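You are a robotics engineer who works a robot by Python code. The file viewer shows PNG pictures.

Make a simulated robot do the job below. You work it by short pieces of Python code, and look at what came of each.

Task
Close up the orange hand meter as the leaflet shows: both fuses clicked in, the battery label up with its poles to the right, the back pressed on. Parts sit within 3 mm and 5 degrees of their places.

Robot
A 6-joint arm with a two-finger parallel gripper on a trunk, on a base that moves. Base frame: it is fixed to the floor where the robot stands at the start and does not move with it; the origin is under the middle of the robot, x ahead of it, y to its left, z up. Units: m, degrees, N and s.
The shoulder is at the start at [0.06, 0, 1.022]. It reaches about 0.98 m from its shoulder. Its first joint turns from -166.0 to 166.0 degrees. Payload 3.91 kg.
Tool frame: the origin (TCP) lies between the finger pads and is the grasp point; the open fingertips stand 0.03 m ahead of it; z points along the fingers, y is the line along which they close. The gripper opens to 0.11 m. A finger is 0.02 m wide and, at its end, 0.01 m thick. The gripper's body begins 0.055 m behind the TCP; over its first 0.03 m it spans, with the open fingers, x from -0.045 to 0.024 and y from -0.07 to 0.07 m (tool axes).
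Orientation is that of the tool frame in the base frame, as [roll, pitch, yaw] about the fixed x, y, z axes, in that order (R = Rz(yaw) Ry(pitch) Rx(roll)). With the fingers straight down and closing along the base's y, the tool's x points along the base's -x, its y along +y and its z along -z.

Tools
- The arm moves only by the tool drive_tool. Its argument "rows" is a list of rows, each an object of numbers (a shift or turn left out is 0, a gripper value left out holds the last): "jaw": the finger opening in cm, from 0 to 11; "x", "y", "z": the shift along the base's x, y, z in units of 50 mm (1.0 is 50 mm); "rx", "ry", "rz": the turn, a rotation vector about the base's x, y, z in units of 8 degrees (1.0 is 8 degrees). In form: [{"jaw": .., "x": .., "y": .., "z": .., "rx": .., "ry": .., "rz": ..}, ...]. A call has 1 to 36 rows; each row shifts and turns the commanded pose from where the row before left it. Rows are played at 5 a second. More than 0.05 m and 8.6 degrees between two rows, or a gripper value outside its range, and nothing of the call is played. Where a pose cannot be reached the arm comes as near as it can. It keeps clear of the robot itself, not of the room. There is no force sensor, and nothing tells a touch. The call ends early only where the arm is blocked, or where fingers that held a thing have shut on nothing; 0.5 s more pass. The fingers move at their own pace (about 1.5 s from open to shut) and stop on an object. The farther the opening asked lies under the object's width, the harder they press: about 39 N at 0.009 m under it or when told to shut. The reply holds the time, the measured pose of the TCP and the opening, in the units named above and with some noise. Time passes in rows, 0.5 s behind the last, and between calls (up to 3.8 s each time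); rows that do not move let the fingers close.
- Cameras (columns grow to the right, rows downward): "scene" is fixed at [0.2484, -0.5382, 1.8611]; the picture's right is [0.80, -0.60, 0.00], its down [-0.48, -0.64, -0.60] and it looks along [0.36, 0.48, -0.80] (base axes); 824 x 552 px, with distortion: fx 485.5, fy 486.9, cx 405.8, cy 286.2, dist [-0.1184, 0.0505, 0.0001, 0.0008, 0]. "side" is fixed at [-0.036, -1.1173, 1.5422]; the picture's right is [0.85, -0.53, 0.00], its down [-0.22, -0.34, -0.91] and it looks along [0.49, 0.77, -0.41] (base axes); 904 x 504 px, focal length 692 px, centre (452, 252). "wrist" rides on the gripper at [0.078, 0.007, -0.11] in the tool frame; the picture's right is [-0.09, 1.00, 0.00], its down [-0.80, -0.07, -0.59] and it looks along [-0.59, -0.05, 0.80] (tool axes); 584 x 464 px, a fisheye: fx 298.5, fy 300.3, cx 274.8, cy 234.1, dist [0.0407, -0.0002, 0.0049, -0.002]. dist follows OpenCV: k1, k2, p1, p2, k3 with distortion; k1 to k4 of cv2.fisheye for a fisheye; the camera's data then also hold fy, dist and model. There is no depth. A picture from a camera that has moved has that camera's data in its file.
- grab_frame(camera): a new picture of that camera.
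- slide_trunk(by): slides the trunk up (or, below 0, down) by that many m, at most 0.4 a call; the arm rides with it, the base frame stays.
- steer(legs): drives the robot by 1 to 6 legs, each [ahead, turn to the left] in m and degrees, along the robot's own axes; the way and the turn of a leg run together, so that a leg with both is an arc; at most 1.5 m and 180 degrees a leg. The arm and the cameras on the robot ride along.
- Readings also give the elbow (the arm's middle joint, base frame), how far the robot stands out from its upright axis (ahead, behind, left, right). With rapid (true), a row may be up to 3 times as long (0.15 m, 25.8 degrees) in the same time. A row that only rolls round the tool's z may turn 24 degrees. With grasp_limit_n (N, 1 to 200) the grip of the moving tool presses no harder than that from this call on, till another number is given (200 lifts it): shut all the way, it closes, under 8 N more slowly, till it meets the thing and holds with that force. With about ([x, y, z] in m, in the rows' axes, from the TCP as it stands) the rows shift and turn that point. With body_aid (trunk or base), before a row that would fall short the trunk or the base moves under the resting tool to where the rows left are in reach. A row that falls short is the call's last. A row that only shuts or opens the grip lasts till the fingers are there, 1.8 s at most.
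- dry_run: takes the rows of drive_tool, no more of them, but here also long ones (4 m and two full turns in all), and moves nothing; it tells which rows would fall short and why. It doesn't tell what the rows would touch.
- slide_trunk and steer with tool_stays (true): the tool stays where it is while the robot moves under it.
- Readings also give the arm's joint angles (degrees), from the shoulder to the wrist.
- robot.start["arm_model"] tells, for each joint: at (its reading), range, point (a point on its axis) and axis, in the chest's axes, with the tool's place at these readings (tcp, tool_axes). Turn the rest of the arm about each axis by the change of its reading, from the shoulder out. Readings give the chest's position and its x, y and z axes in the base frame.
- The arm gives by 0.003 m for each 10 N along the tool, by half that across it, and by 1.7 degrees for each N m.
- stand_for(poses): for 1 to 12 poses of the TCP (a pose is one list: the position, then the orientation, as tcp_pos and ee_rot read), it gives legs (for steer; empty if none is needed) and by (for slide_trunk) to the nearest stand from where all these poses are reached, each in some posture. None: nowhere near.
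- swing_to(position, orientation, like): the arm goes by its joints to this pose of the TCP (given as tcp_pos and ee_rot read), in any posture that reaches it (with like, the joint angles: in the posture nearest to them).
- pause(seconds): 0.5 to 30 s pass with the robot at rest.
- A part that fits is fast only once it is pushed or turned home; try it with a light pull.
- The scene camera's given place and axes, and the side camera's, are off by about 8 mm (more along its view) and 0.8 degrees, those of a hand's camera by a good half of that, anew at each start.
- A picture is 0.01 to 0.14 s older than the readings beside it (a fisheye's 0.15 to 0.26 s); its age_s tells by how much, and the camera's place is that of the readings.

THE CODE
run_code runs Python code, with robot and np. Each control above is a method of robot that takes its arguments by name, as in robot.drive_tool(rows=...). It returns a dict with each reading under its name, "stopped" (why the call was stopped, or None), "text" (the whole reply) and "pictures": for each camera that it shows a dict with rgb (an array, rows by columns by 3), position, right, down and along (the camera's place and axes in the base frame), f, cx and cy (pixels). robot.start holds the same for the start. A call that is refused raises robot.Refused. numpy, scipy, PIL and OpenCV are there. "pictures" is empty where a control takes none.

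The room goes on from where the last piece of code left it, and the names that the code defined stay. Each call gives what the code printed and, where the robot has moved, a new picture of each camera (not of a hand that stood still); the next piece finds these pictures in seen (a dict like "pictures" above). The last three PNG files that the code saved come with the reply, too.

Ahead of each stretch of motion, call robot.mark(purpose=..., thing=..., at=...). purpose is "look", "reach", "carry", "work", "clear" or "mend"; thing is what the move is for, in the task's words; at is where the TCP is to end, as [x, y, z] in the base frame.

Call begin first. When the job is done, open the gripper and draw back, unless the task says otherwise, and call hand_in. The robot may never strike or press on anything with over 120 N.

Request:
begin()

```text
The code runs in /workdir/runs/start0.
t: 0.0
tcp_pos: [0.3767, 0.1149, 1.1218]
ee_rot: [-180.0, 0.0, -179.9]
opening: 0.1101
joint angles: [-20.0, -8.7, 0.0, 119.4, 0.0, 69.3, 20.0]
elbow: [0.0379, -0.0084, 1.4243]
trunk travel left (down, up): [-0.447, 0.163]
robot x, y, heading: [0.0026, -0.0015, -0.1]
stands out: [0.426, 0.26, 0.263, 0.263]
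chest position: [0.0002, -0.0005, 1.0216]
chest axes: [[1.0, 0.0, 0.0], [0.0, 1.0, 0.0], [0.0, 0.0, 1.0]]
at 0 s; pictures: scene, wrist, side
```

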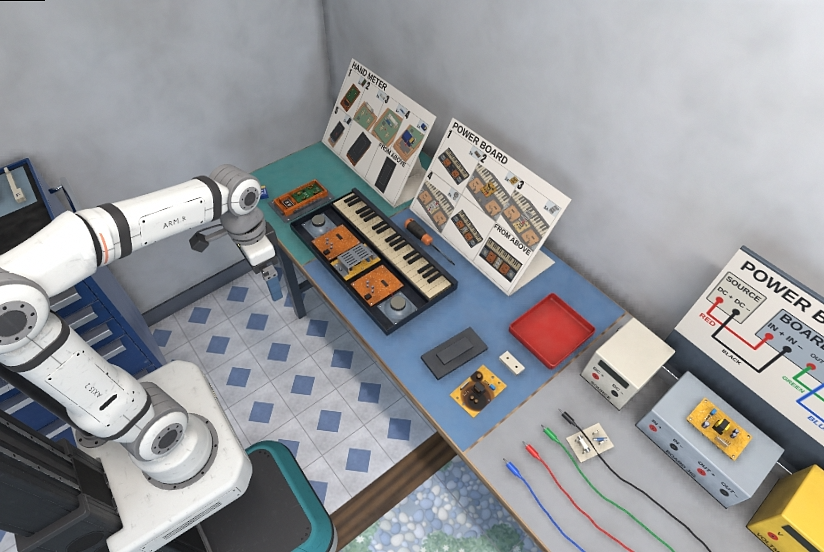

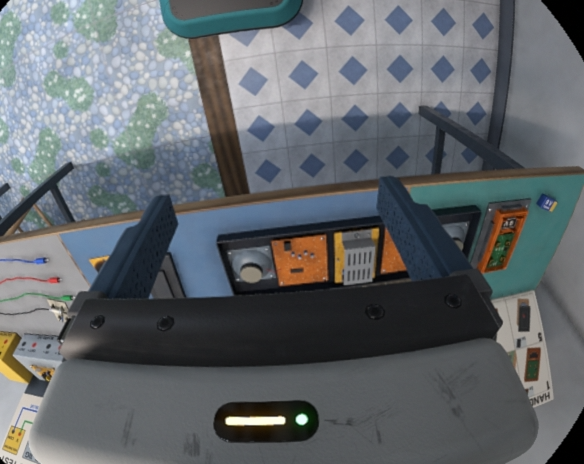

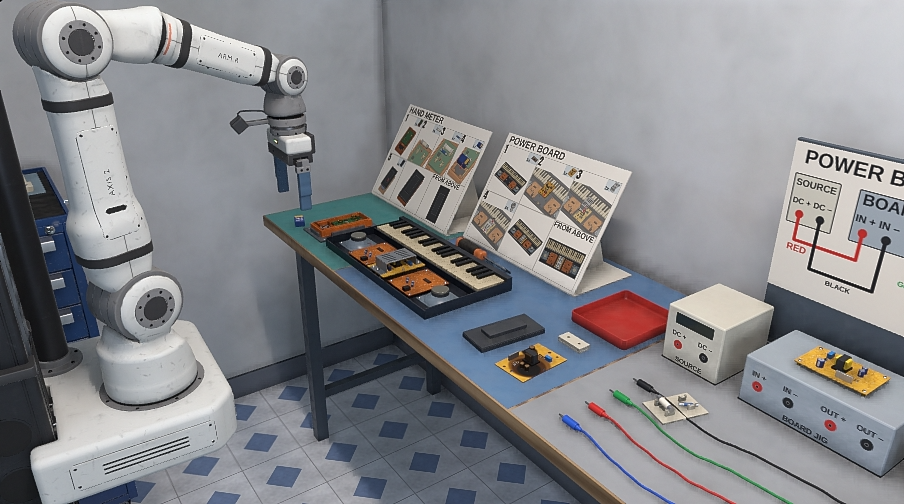

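```python
import cv2, json
from PIL import Image
print(robot.start.keys())
print(robot.start['arm_model'])
for k,v in robot.start['pictures'].items():
    print(k,{a:b for a,b in v.items() if a!='rgb'})
def crop(p,box,s,name):
    im=p['rgb'] if isinstance(p,dict) else p
    x0,y0,x1,y1=box
    c=cv2.resize(np.ascontiguousarray(im[y0:y1,x0:x1]),None,fx=s,fy=s,interpolation=cv2.INTER_CUBIC)
    Image.fromarray(c).save(name)
P=robot.start['pictures']
crop(P['scene'],(240,50,450,240),5,'a.png')
crop(P['side'],(270,90,510,260),5,'b.png')
crop(P['scene'],(400,290,620,430),5,'c.png')
```

```text
dict_keys(['stopped', 'text', 't', 'tcp_pos', 'ee_rot', 'opening', 'joint angles', 'elbow', 'trunk travel left (down, up)', 'robot x, y, heading', 'stands out', 'chest position', 'chest axes', 'pictures', 'arm_model'])
{'at': [-20.0, -8.72, 0.0, 119.39, 0.0, 69.33, 20.0], 'range': [[-164.0, 164.0], [-84.0, 118.0], [0.0, 0.0], [2.0, 147.0], [-164.0, 164.0], [-115.0, 115.0], [-172.0, 172.0]], 'point': [[0.06, 0.0, -0.1598], [0.06, 0.0, 0.0002], [0.0429, -0.0063, 0.1188], [0.0381, -0.008, 0.4013], [0.1547, 0.0344, 0.3948], [0.3759, 0.115, 0.306], [0.3759, 0.1149, 0.236]], 'axis': [[0.0, 0.0, -1.0], [-0.342, 0.9397, 0.0], [0.0, 0.0, 0.0], [-0.342, 0.9397, 0.0], [0.8792, 0.32, -0.353], [-0.342, 0.9397, 0.0], [0.0, 0.0, -1.0]], 'slides': [False, False, False, False, False, False, False], 'tcp': [0.3759, 0.1149, 0.101], 'tool_axes': [[-1.0, 0.0001, 0.0], [0.0001, 1.0, 0.0], [0.0, 0.0, -1.0]]}
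scene {'position': array([ 0.2484, -0.5382,  1.8611]), 'right': array([ 0.7991, -0.6012,  0.    ]), 'down': array([-0.4823, -0.641 , -0.5971]), 'along': array([ 0.359 ,  0.4771, -0.8022]), 'f': 485.5, 'cx': 405.8, 'cy': 286.2, 'fy': 486.9, 'dist': array([-1.184e-01,  5.050e-02,  1.000e-04,  8.000e-04,  0.000e+00]), 'model': 'radial', 'age_s': 0.102}
wrist {'position': array([0.2983, 0.1229, 1.2324]), 'right': array([8.87e-02, 9.96e-01, 8.00e-04]), 'down': array([ 0.8011, -0.0718,  0.5943]), 'along': array([ 0.592 , -0.0521, -0.8043]), 'f': 298.5, 'cx': 274.8, 'cy': 234.1, 'fy': 300.3, 'dist': array([ 0.0407, -0.0002,  0.0049, -0.002 ]), 'model': 'fisheye', 'age_s': 0.239}
side {'position': array([-0.036 , -1.1173,  1.5422]), 'right': array([ 0.8469, -0.5317,  0.    ]), 'down': array([-0.2156, -0.3434, -0.9141]), 'along': array([ 0.486 ,  0.7742, -0.4055]), 'f': 692.4, 'cx': 452.0, 'cy': 252.0, 'age_s': 0.096}
at 0 s; pictures: a.png, b.png, c.png
```

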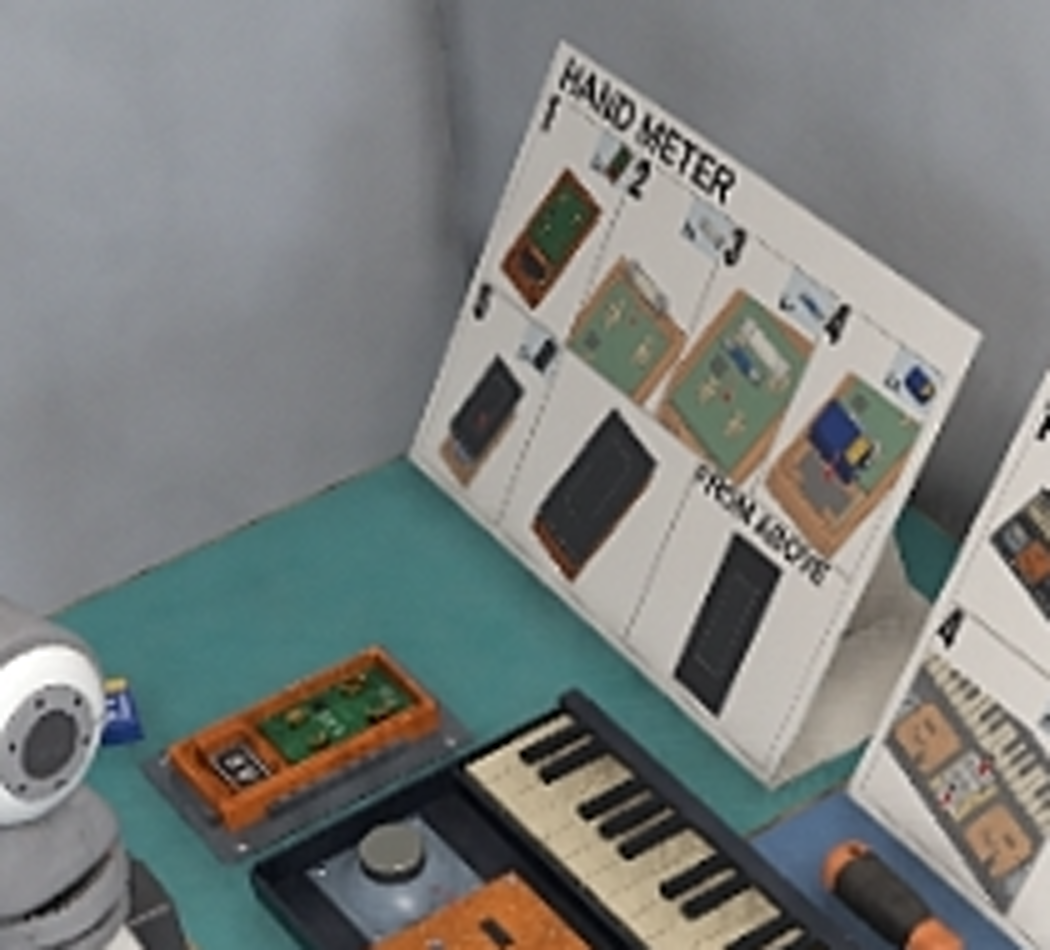

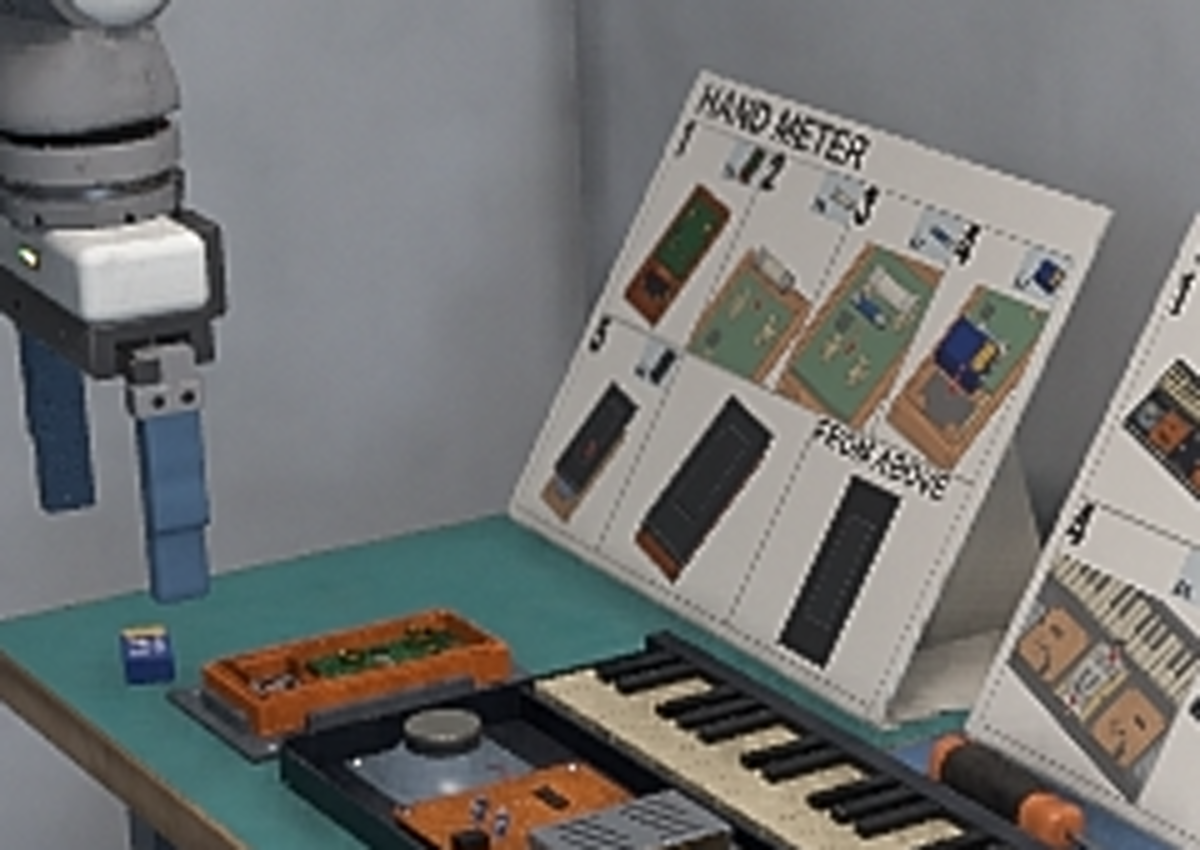

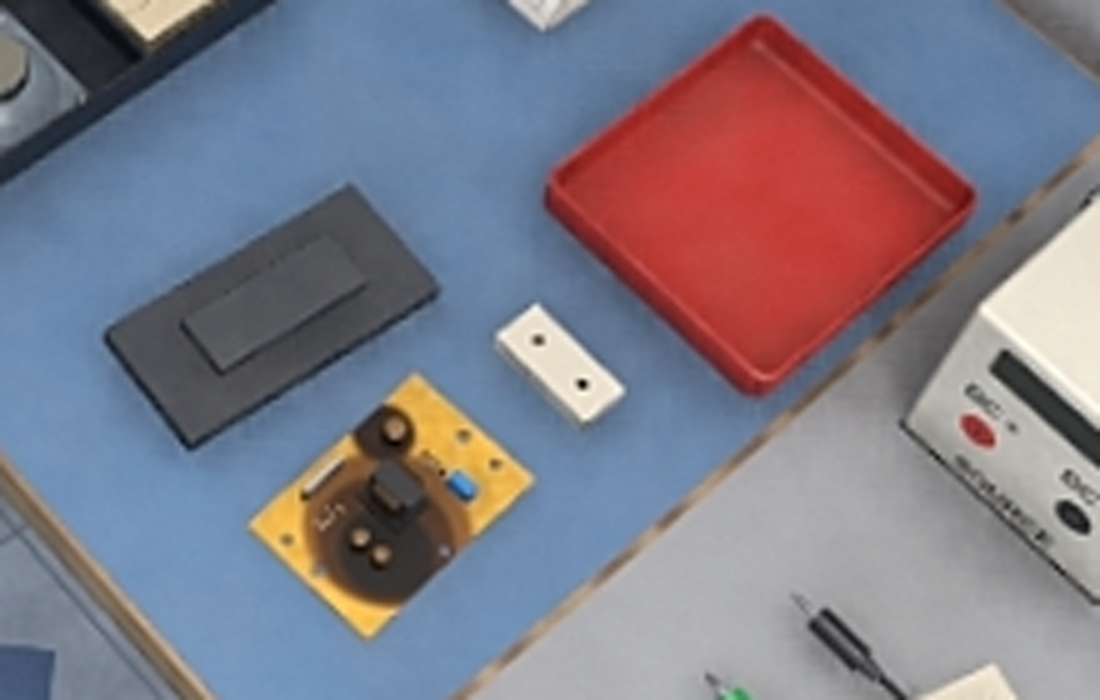

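```python
def avg(cam,n=8):
    ims=[]
    for i in range(n):
        r=robot.grab_frame(camera=cam)
        p=r['pictures'][cam]; ims.append(p['rgb'].astype(np.float32))
    q=dict(p); q['rgb']=np.clip(np.mean(ims,0)+.5,0,255).astype(np.uint8)
    return q,r
S0,r=avg('scene'); D0,r=avg('side'); W0,r=avg('wrist')
print(r['text'])
crop(S0,(545,400,635,480),11,'a.png')
crop(D0,(625,370,725,440),11,'b.png')
crop(W0,(460,170,584,410),5,'c.png')
```

```text
taken
at 0 s; pictures: a.png, b.png, c.png
```

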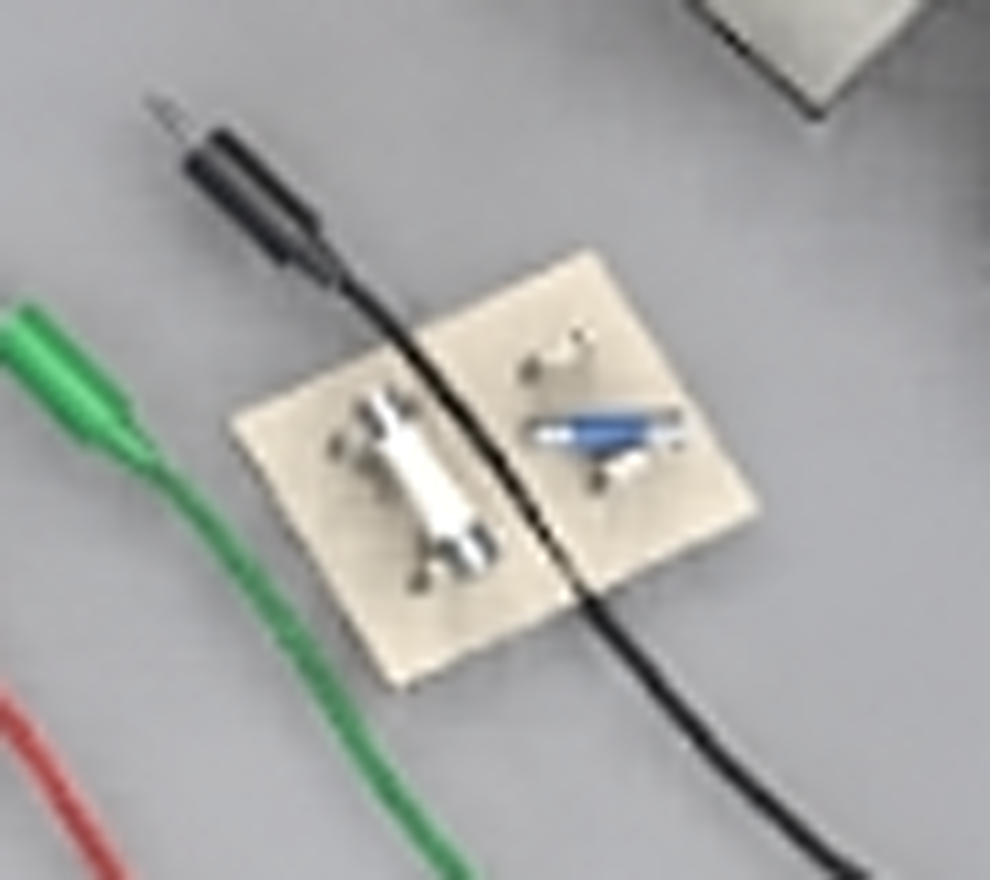

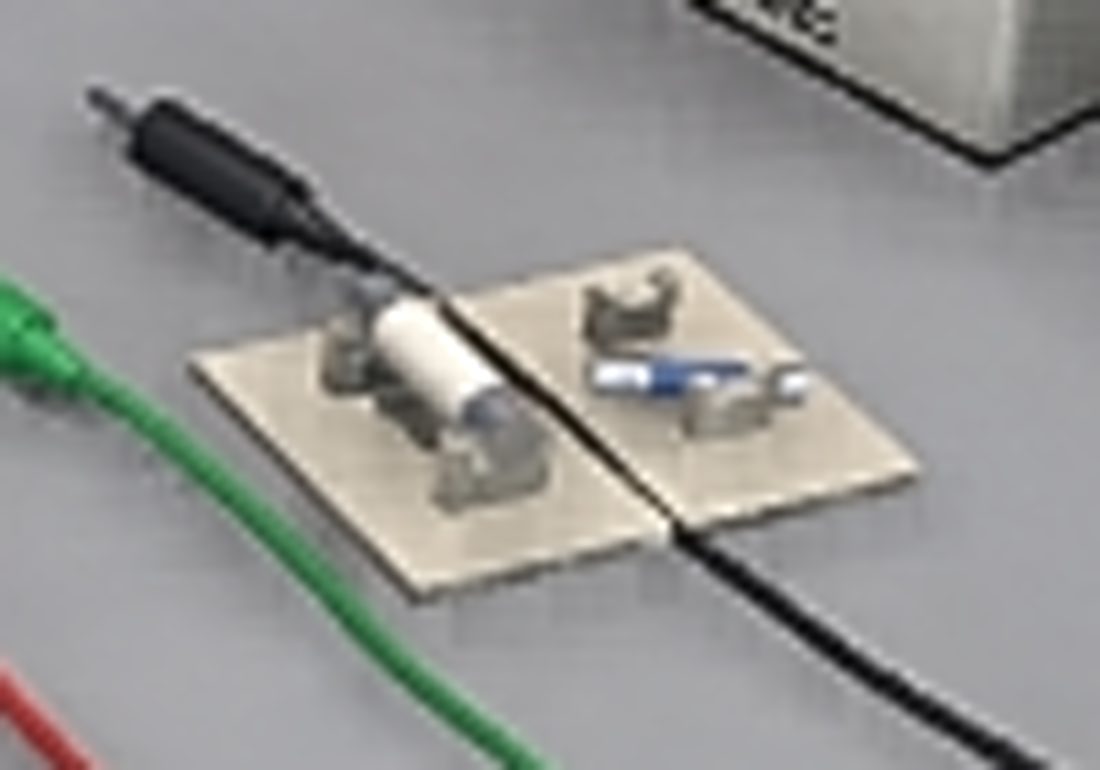

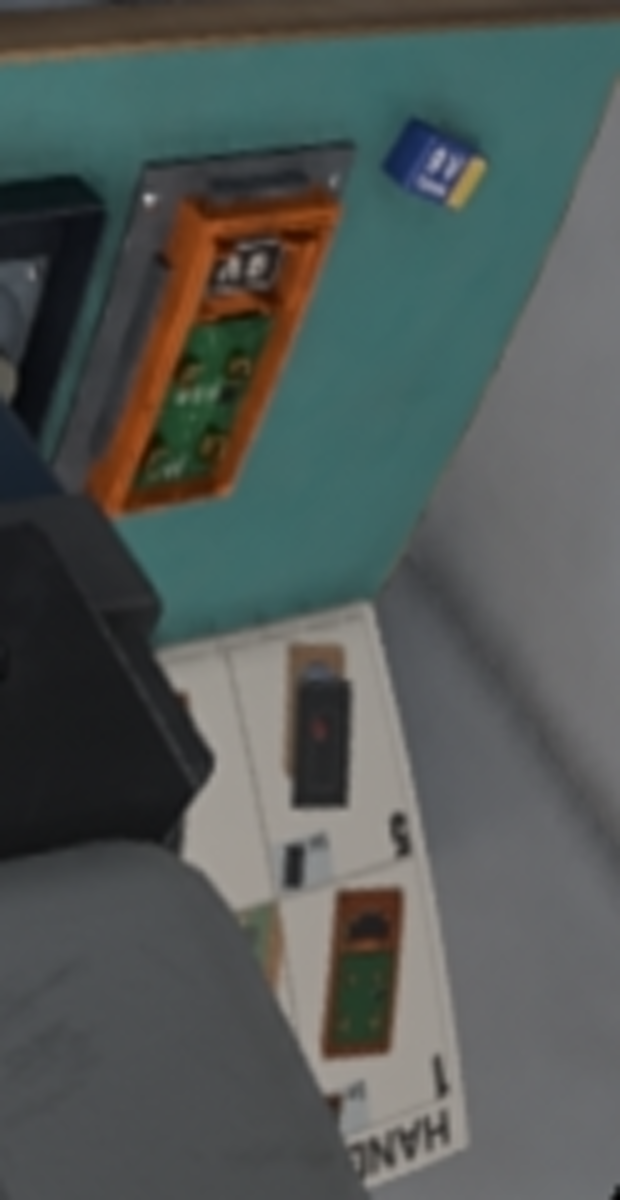

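```python
from scipy.spatial.transform import Rotation as Rot
from scipy.optimize import least_squares
np.set_printoptions(precision=4,suppress=True,linewidth=160)
def KD(p):
    K=np.array([[p['f'],0,p['cx']],[0,p.get('fy',p['f']),p['cy']],[0,0,1.]])
    return K,np.array(p.get('dist',np.zeros(5)),float)
def RC(p):
    R=np.stack([p['right'],p['down'],p['along']],1)
    u,s,vt=np.linalg.svd(R); return u@vt
def ray(p,uv):
    K,D=KD(p); uv=np.array(uv,float).reshape(-1,1,2)
    if p.get('model')=='fisheye': n=cv2.fisheye.undistortPoints(uv,K,D[:4].reshape(4,1))
    else: n=cv2.undistortPointsIter(uv,K,D,None,None,(3,50,1e-9))
    n=n.reshape(-1,2); d=np.c_[n,np.ones(len(n))]@RC(p).T
    return d/np.linalg.norm(d,axis=1,keepdims=True)
def proj(p,X):
    X=np.array(X,float).reshape(-1,3); K,D=KD(p)
    c=(X-p['position'])@RC(p)
    if p.get('model')=='fisheye':
        r=np.hypot(c[:,0],c[:,1]); th=np.arctan2(r,c[:,2])
        td=th*(1+D[0]*th**2+D[1]*th**4+D[2]*th**6+D[3]*th**8)
        s=td/np.maximum(r,1e-12); x=c[:,0]*s; y=c[:,1]*s
    else:
        a=c[:,0]/c[:,2]; b=c[:,1]/c[:,2]; r2=a*a+b*b
        k=1+D[0]*r2+D[1]*r2**2+D[4]*r2**3
        x=a*k+2*D[2]*a*b+D[3]*(r2+2*a*a); y=b*k+D[2]*(r2+2*b*b)+2*D[3]*a*b
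    return np.c_[K[0,0]*x+K[0,2],K[1,1]*y+K[1,2]]
def onz(p,uv,z):
    d=ray(p,uv); t=(z-p['position'][2])/d[:,2]
    return p['position']+d*t[:,None]
def tri(obs):
    A=np.zeros((3,3)); b=np.zeros(3)
    for p,uv in obs:
        d=ray(p,uv)[0]; M=np.eye(3)-np.outer(d,d); A+=M; b+=M@p['position']
    X=np.linalg.solve(A,b)
    return X,[np.round(proj(p,X)[0]-uv,1) for p,uv in obs]
def uc(box,s,pt): return (box[0]+(pt[0]+.5)/s-.5, box[1]+(pt[1]+.5)/s-.5)
bs=(545,400);bd=(625,370)
for n,a,b in [('card NL',(228,420),(188,358)),('card FL',(590,248),(680,245)),('card FR',(762,512),(922,468)),('card NR',(397,690),(418,595)),('white',(425,480),(435,360)),('blue',(608,432),(700,378))]:
    print(n,*tri([(S0,uc(bs,11,a)),(D0,uc(bd,11,b))]))
bs=(240,50);bd=(270,90)
for n,a,b in [('leaf TL',(562,40),(702,70)),('leaf TR',(982,333),(1113,210)),('leaf BL',(408,455),(508,512)),('leaf BR',(772,787),(885,722)),('meter FL',(378,648),(443,608)),('meter NL',(168,748),(203,665)),('meter NR',(222,812),(262,712)),('meter FR',(440,708),(508,648))]:
    print(n,*tri([(S0,uc(bs,5,a)),(D0,uc(bd,5,b))]))
def rect(p,quad,W,H,name):
    M=cv2.getPerspectiveTransform(np.float32(quad),np.float32([[0,0],[W,0],[W,H],[0,H]]))
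    Image.fromarray(cv2.warpPerspective(p['rgb'],M,(W,H),flags=cv2.INTER_CUBIC)).save(name)
rect(S0,[uc(bs,5,a) for a in [(562,40),(982,333),(772,787),(408,455)]],1200,850,'a.png')
rect(D0,[uc(bd,5,a) for a in [(702,70),(1113,210),(885,722),(508,512)]],1200,850,'b.png')
crop(S0,(255,170,340,230),12,'c.png')
```

```text
card NL [ 0.7428 -0.4677  0.8362] [array([ 2.6, -0.3]), array([-3.3,  0.7])]
card FL [ 0.8272 -0.4897  0.8382] [array([ 2.6, -0.3]), array([-3.3,  0.8])]
card FR [ 0.8125 -0.5476  0.8384] [array([ 2.8, -0.3]), array([-3.6,  0.9])]
card NR [ 0.7299 -0.5254  0.8348] [array([ 2.7, -0.3]), array([-3.6,  0.8])]
white [ 0.7576 -0.5012  0.8508] [array([ 2.6, -0.3]), array([-3.4,  0.8])]
blue [ 0.7988 -0.5174  0.8413] [array([ 2.7, -0.3]), array([-3.4,  0.8])]
leaf TL [0.9778 0.7225 1.104 ] [array([-2.4,  0.4]), array([ 2.5, -0.3])]
leaf TR [0.9921 0.3198 1.1012] [array([-1. ,  0.2]), array([ 1. , -0.2])]
leaf BL [0.8414 0.7421 0.8408] [array([-1.6,  0.2]), array([ 1.8, -0.1])]
leaf BR [0.8517 0.3228 0.8439] [array([-0.1,  0. ]), array([ 0.1, -0. ])]
meter FL [0.714  0.5595 0.8605] [array([-2. ,  0.3]), array([ 2.3, -0.1])]
meter NL [0.5717 0.5666 0.8533] [array([-1.3,  0.1]), array([1.5, 0.1])]
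meter NR [0.5762 0.5023 0.8472] [array([-0.5,  0.1]), array([0.6, 0. ])]
meter FR [0.7186 0.49   0.8584] [array([-1.6,  0.2]), array([ 1.8, -0.1])]
at 0 s; pictures: a.png, b.png, c.png
```

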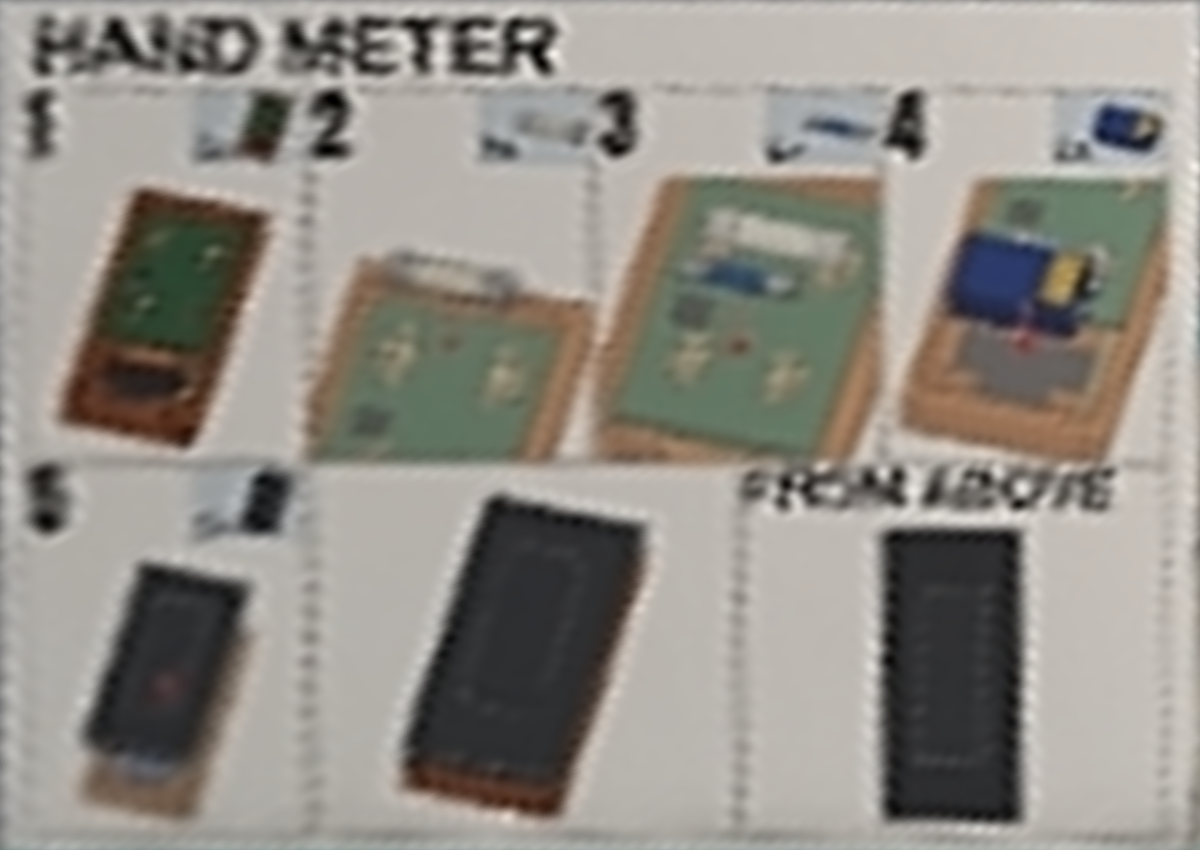

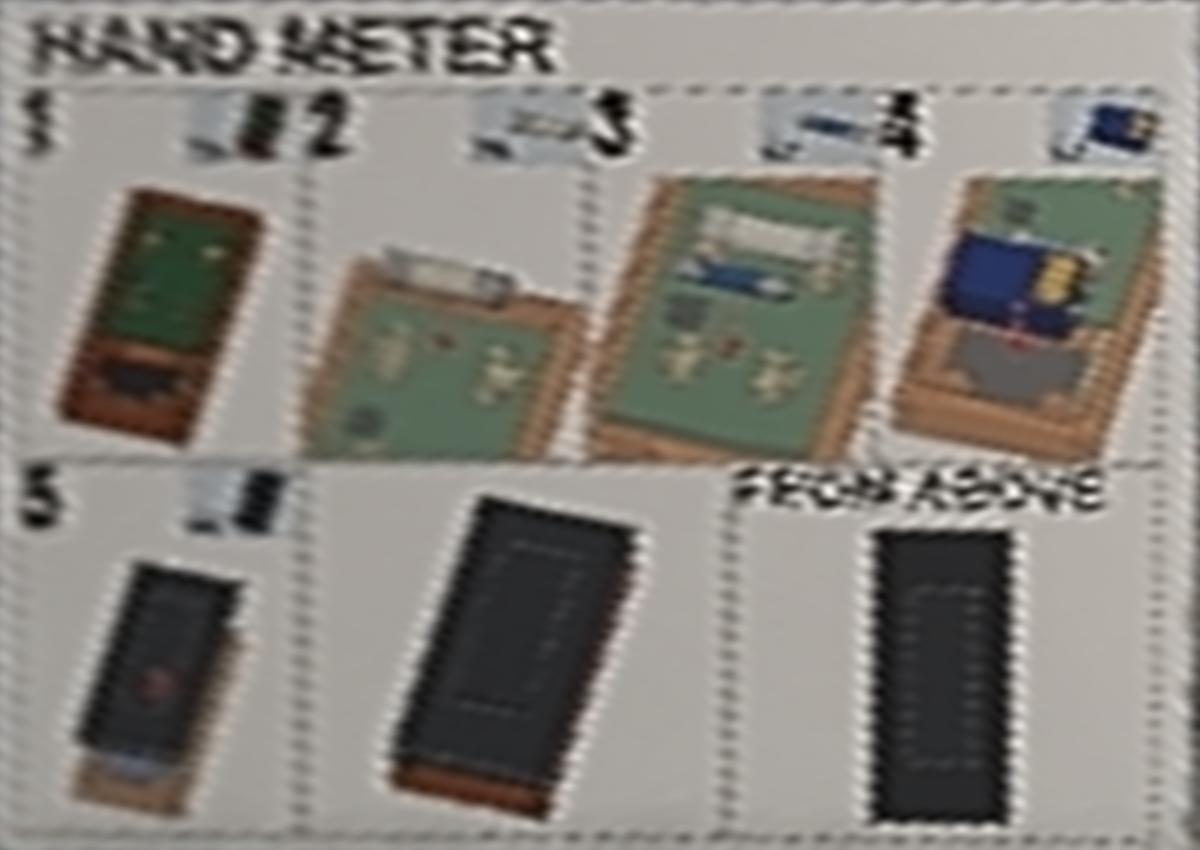

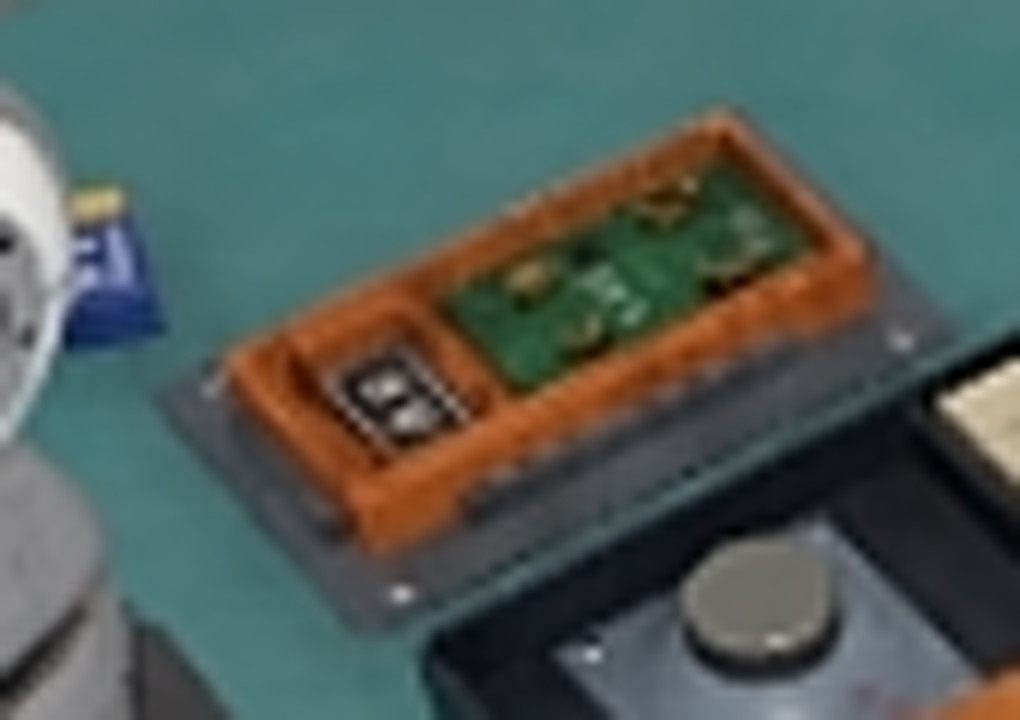

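```python
print('table edge scene',onz(S0,[(463,452),(385,366),(304,268),(547,550)],0.835))
print('table edge wrist',onz(W0,[(200,206),(380,184),(560,172),(60,232)],0.835))
print('base front wrist', onz(W0,[(230,33),(190,37),(280,27)],0.25), onz(W0,[(230,33)],0.35))
print('base front scene', onz(S0,[(285,445),(335,525)],0.25),onz(S0,[(285,445),(335,525)],0.35))
print('chest front',tri([(S0,(250,465)),(D0,(234,395))]))
poses=[[0.76,-0.5,0.87,180,0,90],[0.80,-0.517,0.865,180,0,150],[0.69,0.525,0.88,180,0,90],[0.55,0.62,0.87,180,0,-90],[0.68,-0.15,0.87,180,0,180],[0.76,-0.5,1.0,180,0,90],[0.69,0.525,1.0,180,0,90]]
print(robot.stand_for(poses=poses))
crop(S0,(0,200,480,552),2.4,'a.png')
crop(D0,(0,150,480,504),2.4,'b.png')
crop(W0,(0,0,584,464),2,'c.png')
```

```text
table edge scene [[ 0.5412 -0.3512  0.835 ]
 [ 0.528  -0.0851  0.835 ]
 [ 0.5229  0.2883  0.835 ]
 [ 0.5445 -0.5979  0.835 ]]
table edge wrist [[ 0.5256 -0.0156  0.835 ]
 [ 0.5105  0.2665  0.835 ]
 [ 0.493   0.6549  0.835 ]
 [ 0.5485 -0.3183  0.835 ]]
base front wrist [[ 0.2616 -0.0089  0.25  ]
 [ 0.2532 -0.1337  0.25  ]
 [ 0.2601  0.1427  0.25  ]] [[0.2653 0.0045 0.35  ]]
base front scene [[ 0.2414  0.1324  0.25  ]
 [ 0.2413 -0.1824  0.25  ]] [[ 0.2419  0.0908  0.35  ]
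 [ 0.2418 -0.2045  0.35  ]]
chest front (array([ 0.1645, -0.1155,  0.8588]), [array([ 0.4, -0.1]), array([-0.5, -0. ])])
{'stopped': None, 'text': 'legs: [[0.375, 0.0], [0.0, 15.0]]\nby: 0.1', 'legs': [[0.375, 0.0], [0.0, 15.0]], 'by': 0.1, 'pictures': {}}
at 0 s; pictures: scene, wrist, side, a.png, b.png, c.png
```

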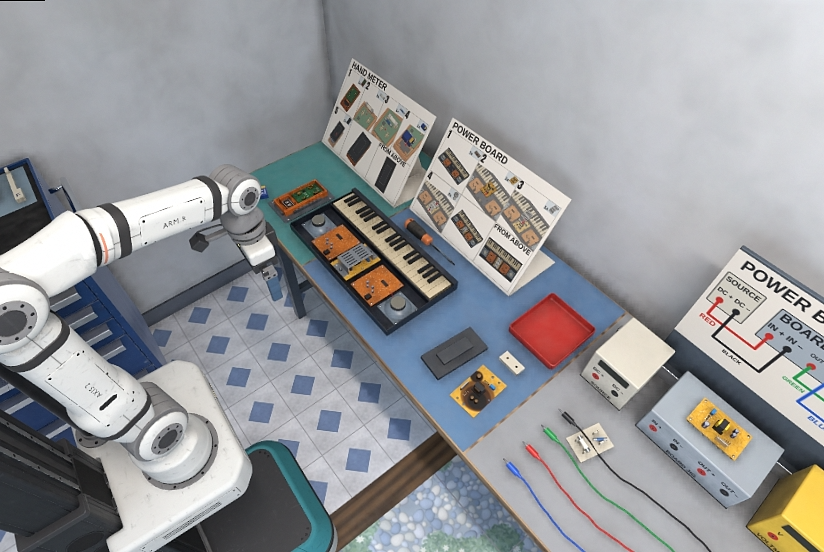

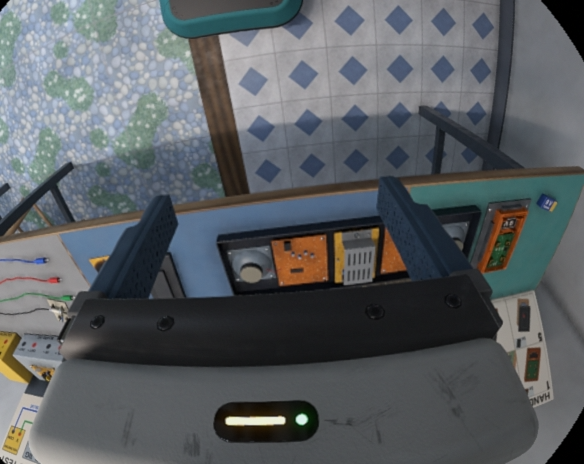

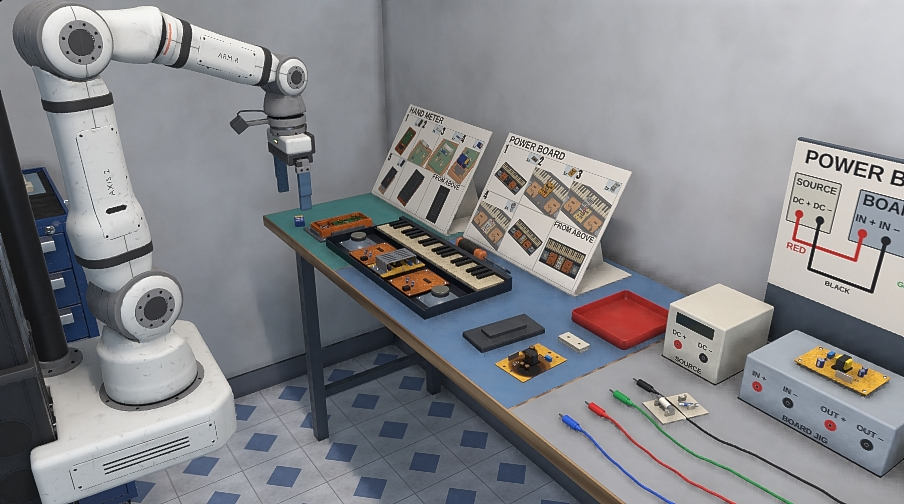

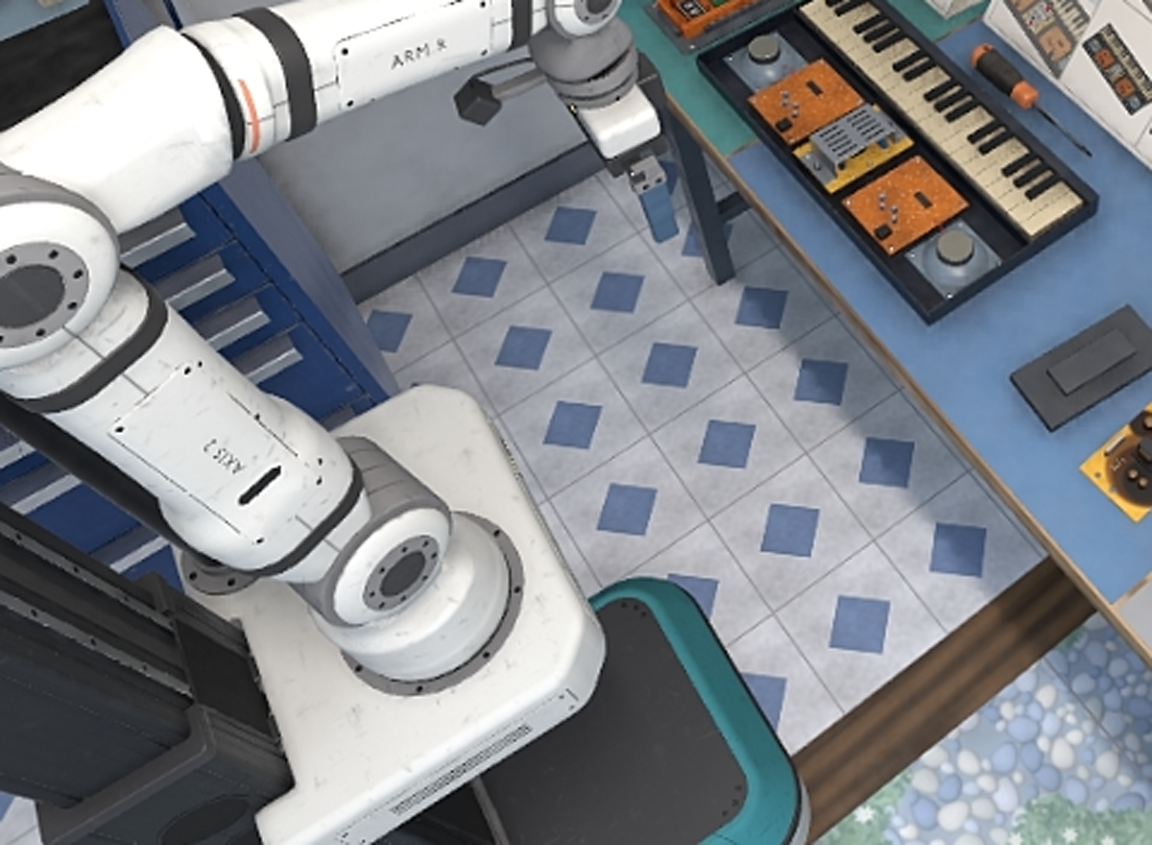

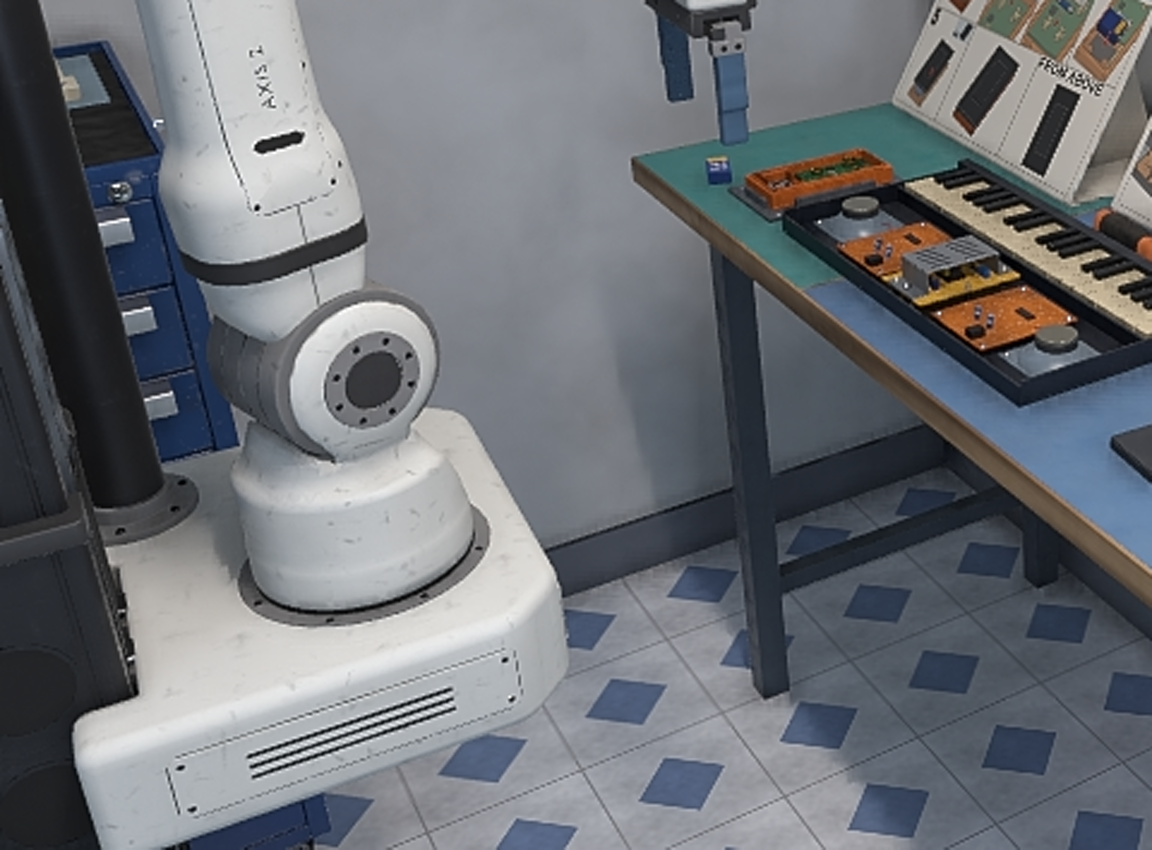

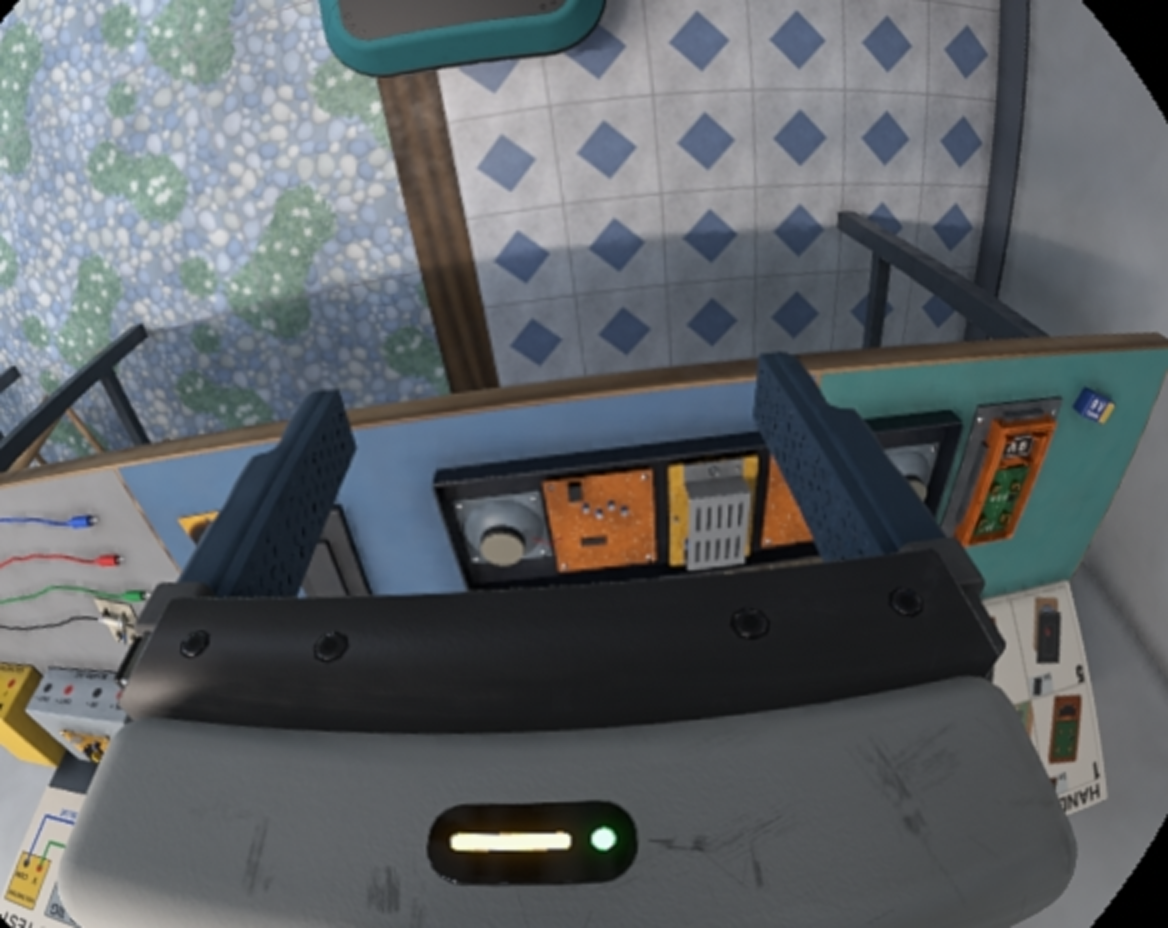

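```python
AM=robot.start['arm_model']
def fk(q,chest):
    T=np.eye(4)
    for i in range(7):
        a=np.array(AM['axis'][i]); 
        if np.linalg.norm(a)<.5: continue
        a=a/np.linalg.norm(a); p=np.array(AM['point'][i])
        R=Rot.from_rotvec(a*np.radians(q[i]-AM['at'][i])).as_matrix()
        M=np.eye(4); M[:3,:3]=R; M[:3,3]=p-R@p; T=T@M
    return T[:3,:3]@np.array(AM['tcp'])+T[:3,3]+chest, T[:3,:3]@np.array(AM['tool_axes']).T
def Rof(rpy): return Rot.from_euler('xyz',rpy,degrees=True).as_matrix()
def Ryaw(y): return Rof([180,0,y])
def ik(p,yaw,chest):
    az=np.degrees(np.arctan2(p[1]-chest[1],p[0]-chest[0]-.06))
    q0=np.array([-az,40,0,60,0,70,180+az-yaw])
    def f(q):
        a,R=fk(q,chest); return np.r_[(a-p)*100,Rot.from_matrix(R@Ryaw(yaw).T).as_rotvec()*30,q[2]]
    s=least_squares(f,q0); return np.round(s.x,1),round(s.cost,5)
for dx in (0.22,0.26):
    ch=np.array([dx,0,1.0216])
    for p,y in [((0.76,-0.5,0.87),77),((0.80,-0.517,0.865),143),((0.80,-0.517,0.97),143),((0.69,0.525,0.88),88),((0.69,0.525,1.0),88),((0.55,0.63,0.87),235),((0.59,0.53,0.88),88),((0.64,-0.17,0.87),180)]:
        print(dx,p,y,*ik(np.array(p),y,ch))
r=robot.grab_frame(camera='wrist'); print(r.keys())
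ps=np.array([robot.grab_frame(camera='wrist')['pictures']['wrist']['position'] for i in range(6)]); print(ps)
crop(W0,(130,180,200,250),12,'a.png'); crop(W0,(360,165,430,235),12,'b.png')
```

```text
0.22 (0.76, -0.5, 0.87) 77 [46.2 55.2  0.  63.3  0.  61.4 56.8] 0.0
0.22 (0.8, -0.517, 0.865) 143 [44.8 63.3 -0.  47.7  0.  69.  -7.8] 0.0
0.22 (0.8, -0.517, 0.97) 143 [44.8 58.9  0.  40.2  0.  80.9 -7.8] 0.0
0.22 (0.69, 0.525, 0.88) 88 [-52.   50.3  -0.   71.5  -0.   58.2 144. ] 0.0
0.22 (0.69, 0.525, 1.0) 88 [-52.   43.6   0.   64.8  -0.   71.7 144. ] 0.0
0.22 (0.55, 0.63, 0.87) 235 [-66.8  54.    0.   65.9   0.   60.2  11.8] 0.0
0.22 (0.59, 0.53, 0.88) 88 [-59.7  43.3   0.   85.4  -0.   51.3 151.7] 0.0
0.22 (0.64, -0.17, 0.87) 180 [ 25.3  21.8  -0.  128.8  -0.   29.3 -25.3] 0.0
0.26 (0.76, -0.5, 0.87) 77 [48.6 51.  -0.  71.8  0.  57.2 54.3] 0.0
0.26 (0.8, -0.517, 0.865) 143 [ 47.1  57.7  -0.   59.1   0.   63.1 -10.1] 0.0
0.26 (0.8, -0.517, 0.97) 143 [ 47.1  52.1   0.   53.4   0.   74.5 -10.1] 0.0
0.26 (0.69, 0.525, 0.88) 88 [-54.8  47.   -0.   78.2  -0.   54.8 146.8] 0.0
0.26 (0.69, 0.525, 1.0) 88 [-54.8  39.6  -0.   71.9  -0.   68.5 146.8] 0.0
0.26 (0.55, 0.63, 0.87) 235 [-70.   51.7   0.   70.4   0.   57.8  14.9] 0.0
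0.26 (0.59, 0.53, 0.88) 88 [-63.  41.   0.  90.  -0.  49. 155.] 0.0
0.26 (0.64, -0.17, 0.87) 180 [ 28.   18.6  -0.  134.9   0.   26.6 -28. ] 0.0
dict_keys(['stopped', 'text', 'taken', 'pictures'])
[[0.2983 0.1229 1.2324]
 [0.2983 0.1229 1.2324]
 [0.2983 0.1229 1.2324]
 [0.2983 0.1229 1.2324]
 [0.2983 0.1229 1.2324]
 [0.2983 0.1229 1.2324]]
at 0 s; pictures: a.png, b.png
```

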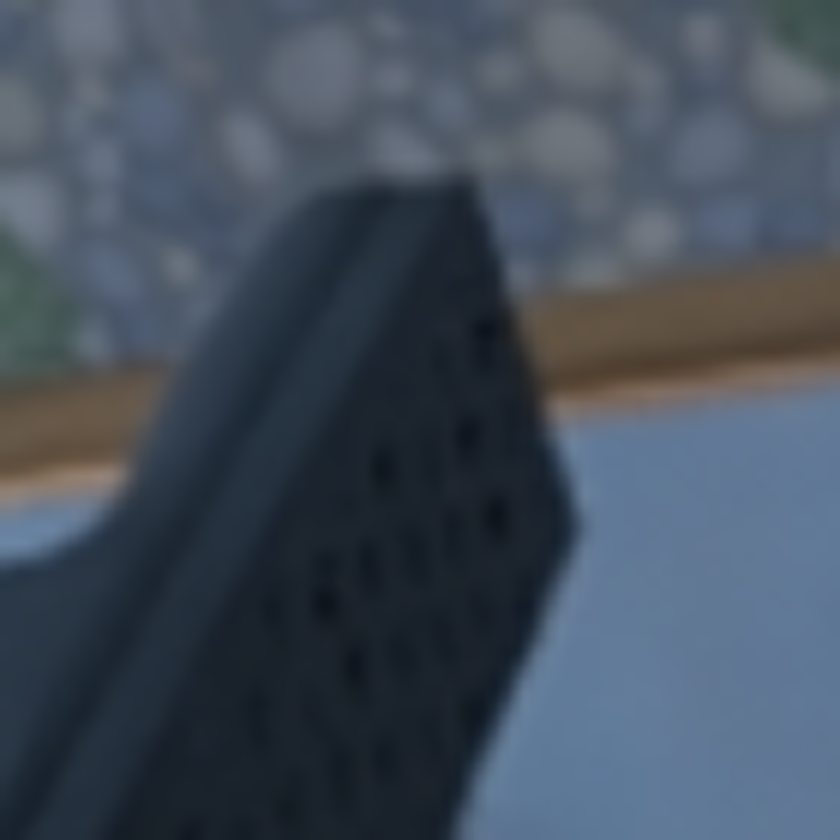

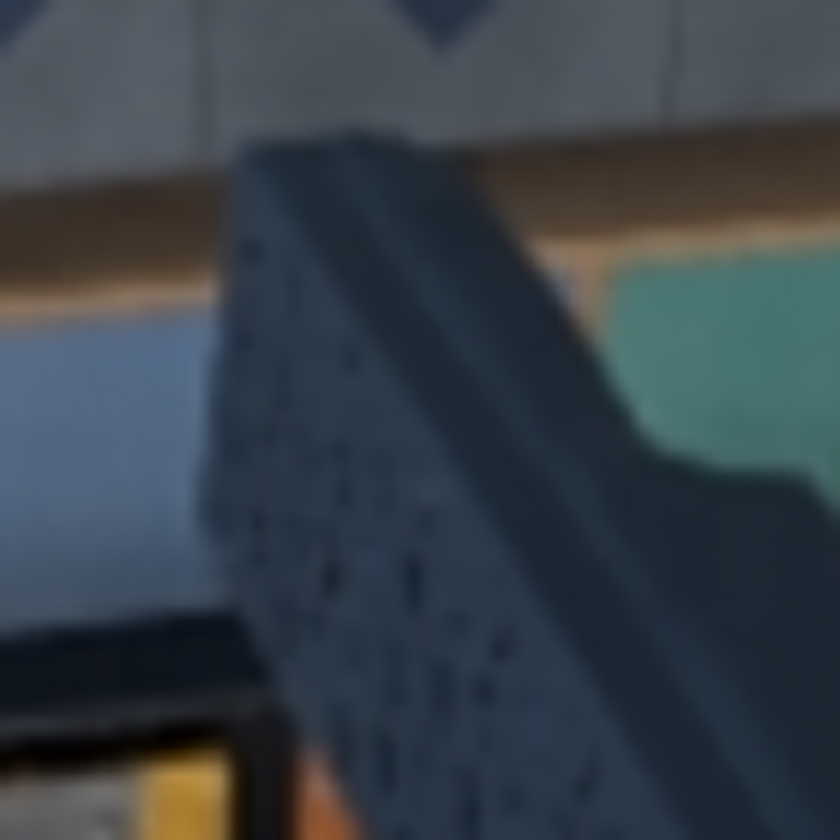

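```python
tp0=np.array(robot.start['tcp_pos']); R0=Rof(robot.start['ee_rot'])
print('cam in tool',R0.T@(W0['position']-tp0), R0.T@RC(W0))
tips=np.array([[.01,-.055,.03],[-.01,-.055,.03],[.01,.055,.03],[-.01,.055,.03]])
print(proj(W0,tips@R0.T+tp0))
tipobs=np.array([uc((130,180),12,(472,176)),uc((130,180),12,(582,525)),uc((360,165),12,(235,143)),uc((360,165),12,(197,515))]); print(tipobs)
VIEWS={}
def snap(name,r,n=6):
    v={'r':{k:r[k] for k in r if k not in('pictures',)}}
    for c in ('wrist','scene','side'): v[c]=avg(c,n)[0]
    VIEWS[name]=v; return v
VIEWS['start']={'r':{k:robot.start[k] for k in robot.start if k!='pictures'},'wrist':W0,'scene':S0,'side':D0}
robot.mark(purpose='reach',thing='white fuse',at=[0.637,0.115,1.122])
r=robot.steer(legs=[[0.26,0]]); print(r['text'])
v=snap('stand',r)
```

```text
cam in tool [ 0.0784  0.0081 -0.1106] [[-0.0904 -0.8009 -0.5919]
 [ 0.9959 -0.0732 -0.0531]
 [-0.0008 -0.5943  0.8043]]
[[171.2583 189.796 ]
 [180.439  220.0472]
 [374.3382 172.9451]
 [371.4138 205.2492]]
[[168.875  194.2083]
 [178.0417 223.2917]
 [379.125  176.4583]
 [375.9583 207.4583]]
t: 2.2
tcp_pos: [0.6378, 0.1131, 1.1218]
ee_rot: [-180.0, -0.1, 179.6]
opening: 0.1101
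joint angles: [-20.0, -8.7, 0.0, 119.4, 0.0, 69.4, 20.0]
elbow: [0.3018, -0.0096, 1.4219]
trunk travel left (down, up): [-0.447, 0.163]
robot x, y, heading: [0.2617, 0.0004, -0.3]
stands out: [0.425, 0.26, 0.263, 0.263]
chest position: [0.2608, -0.0006, 1.021]
chest axes: [[1.0, -0.0057, 0.0003], [0.0057, 1.0, 0.0], [-0.0003, 0.0, 1.0]]
at 2 s; pictures: scene, wrist, side
```

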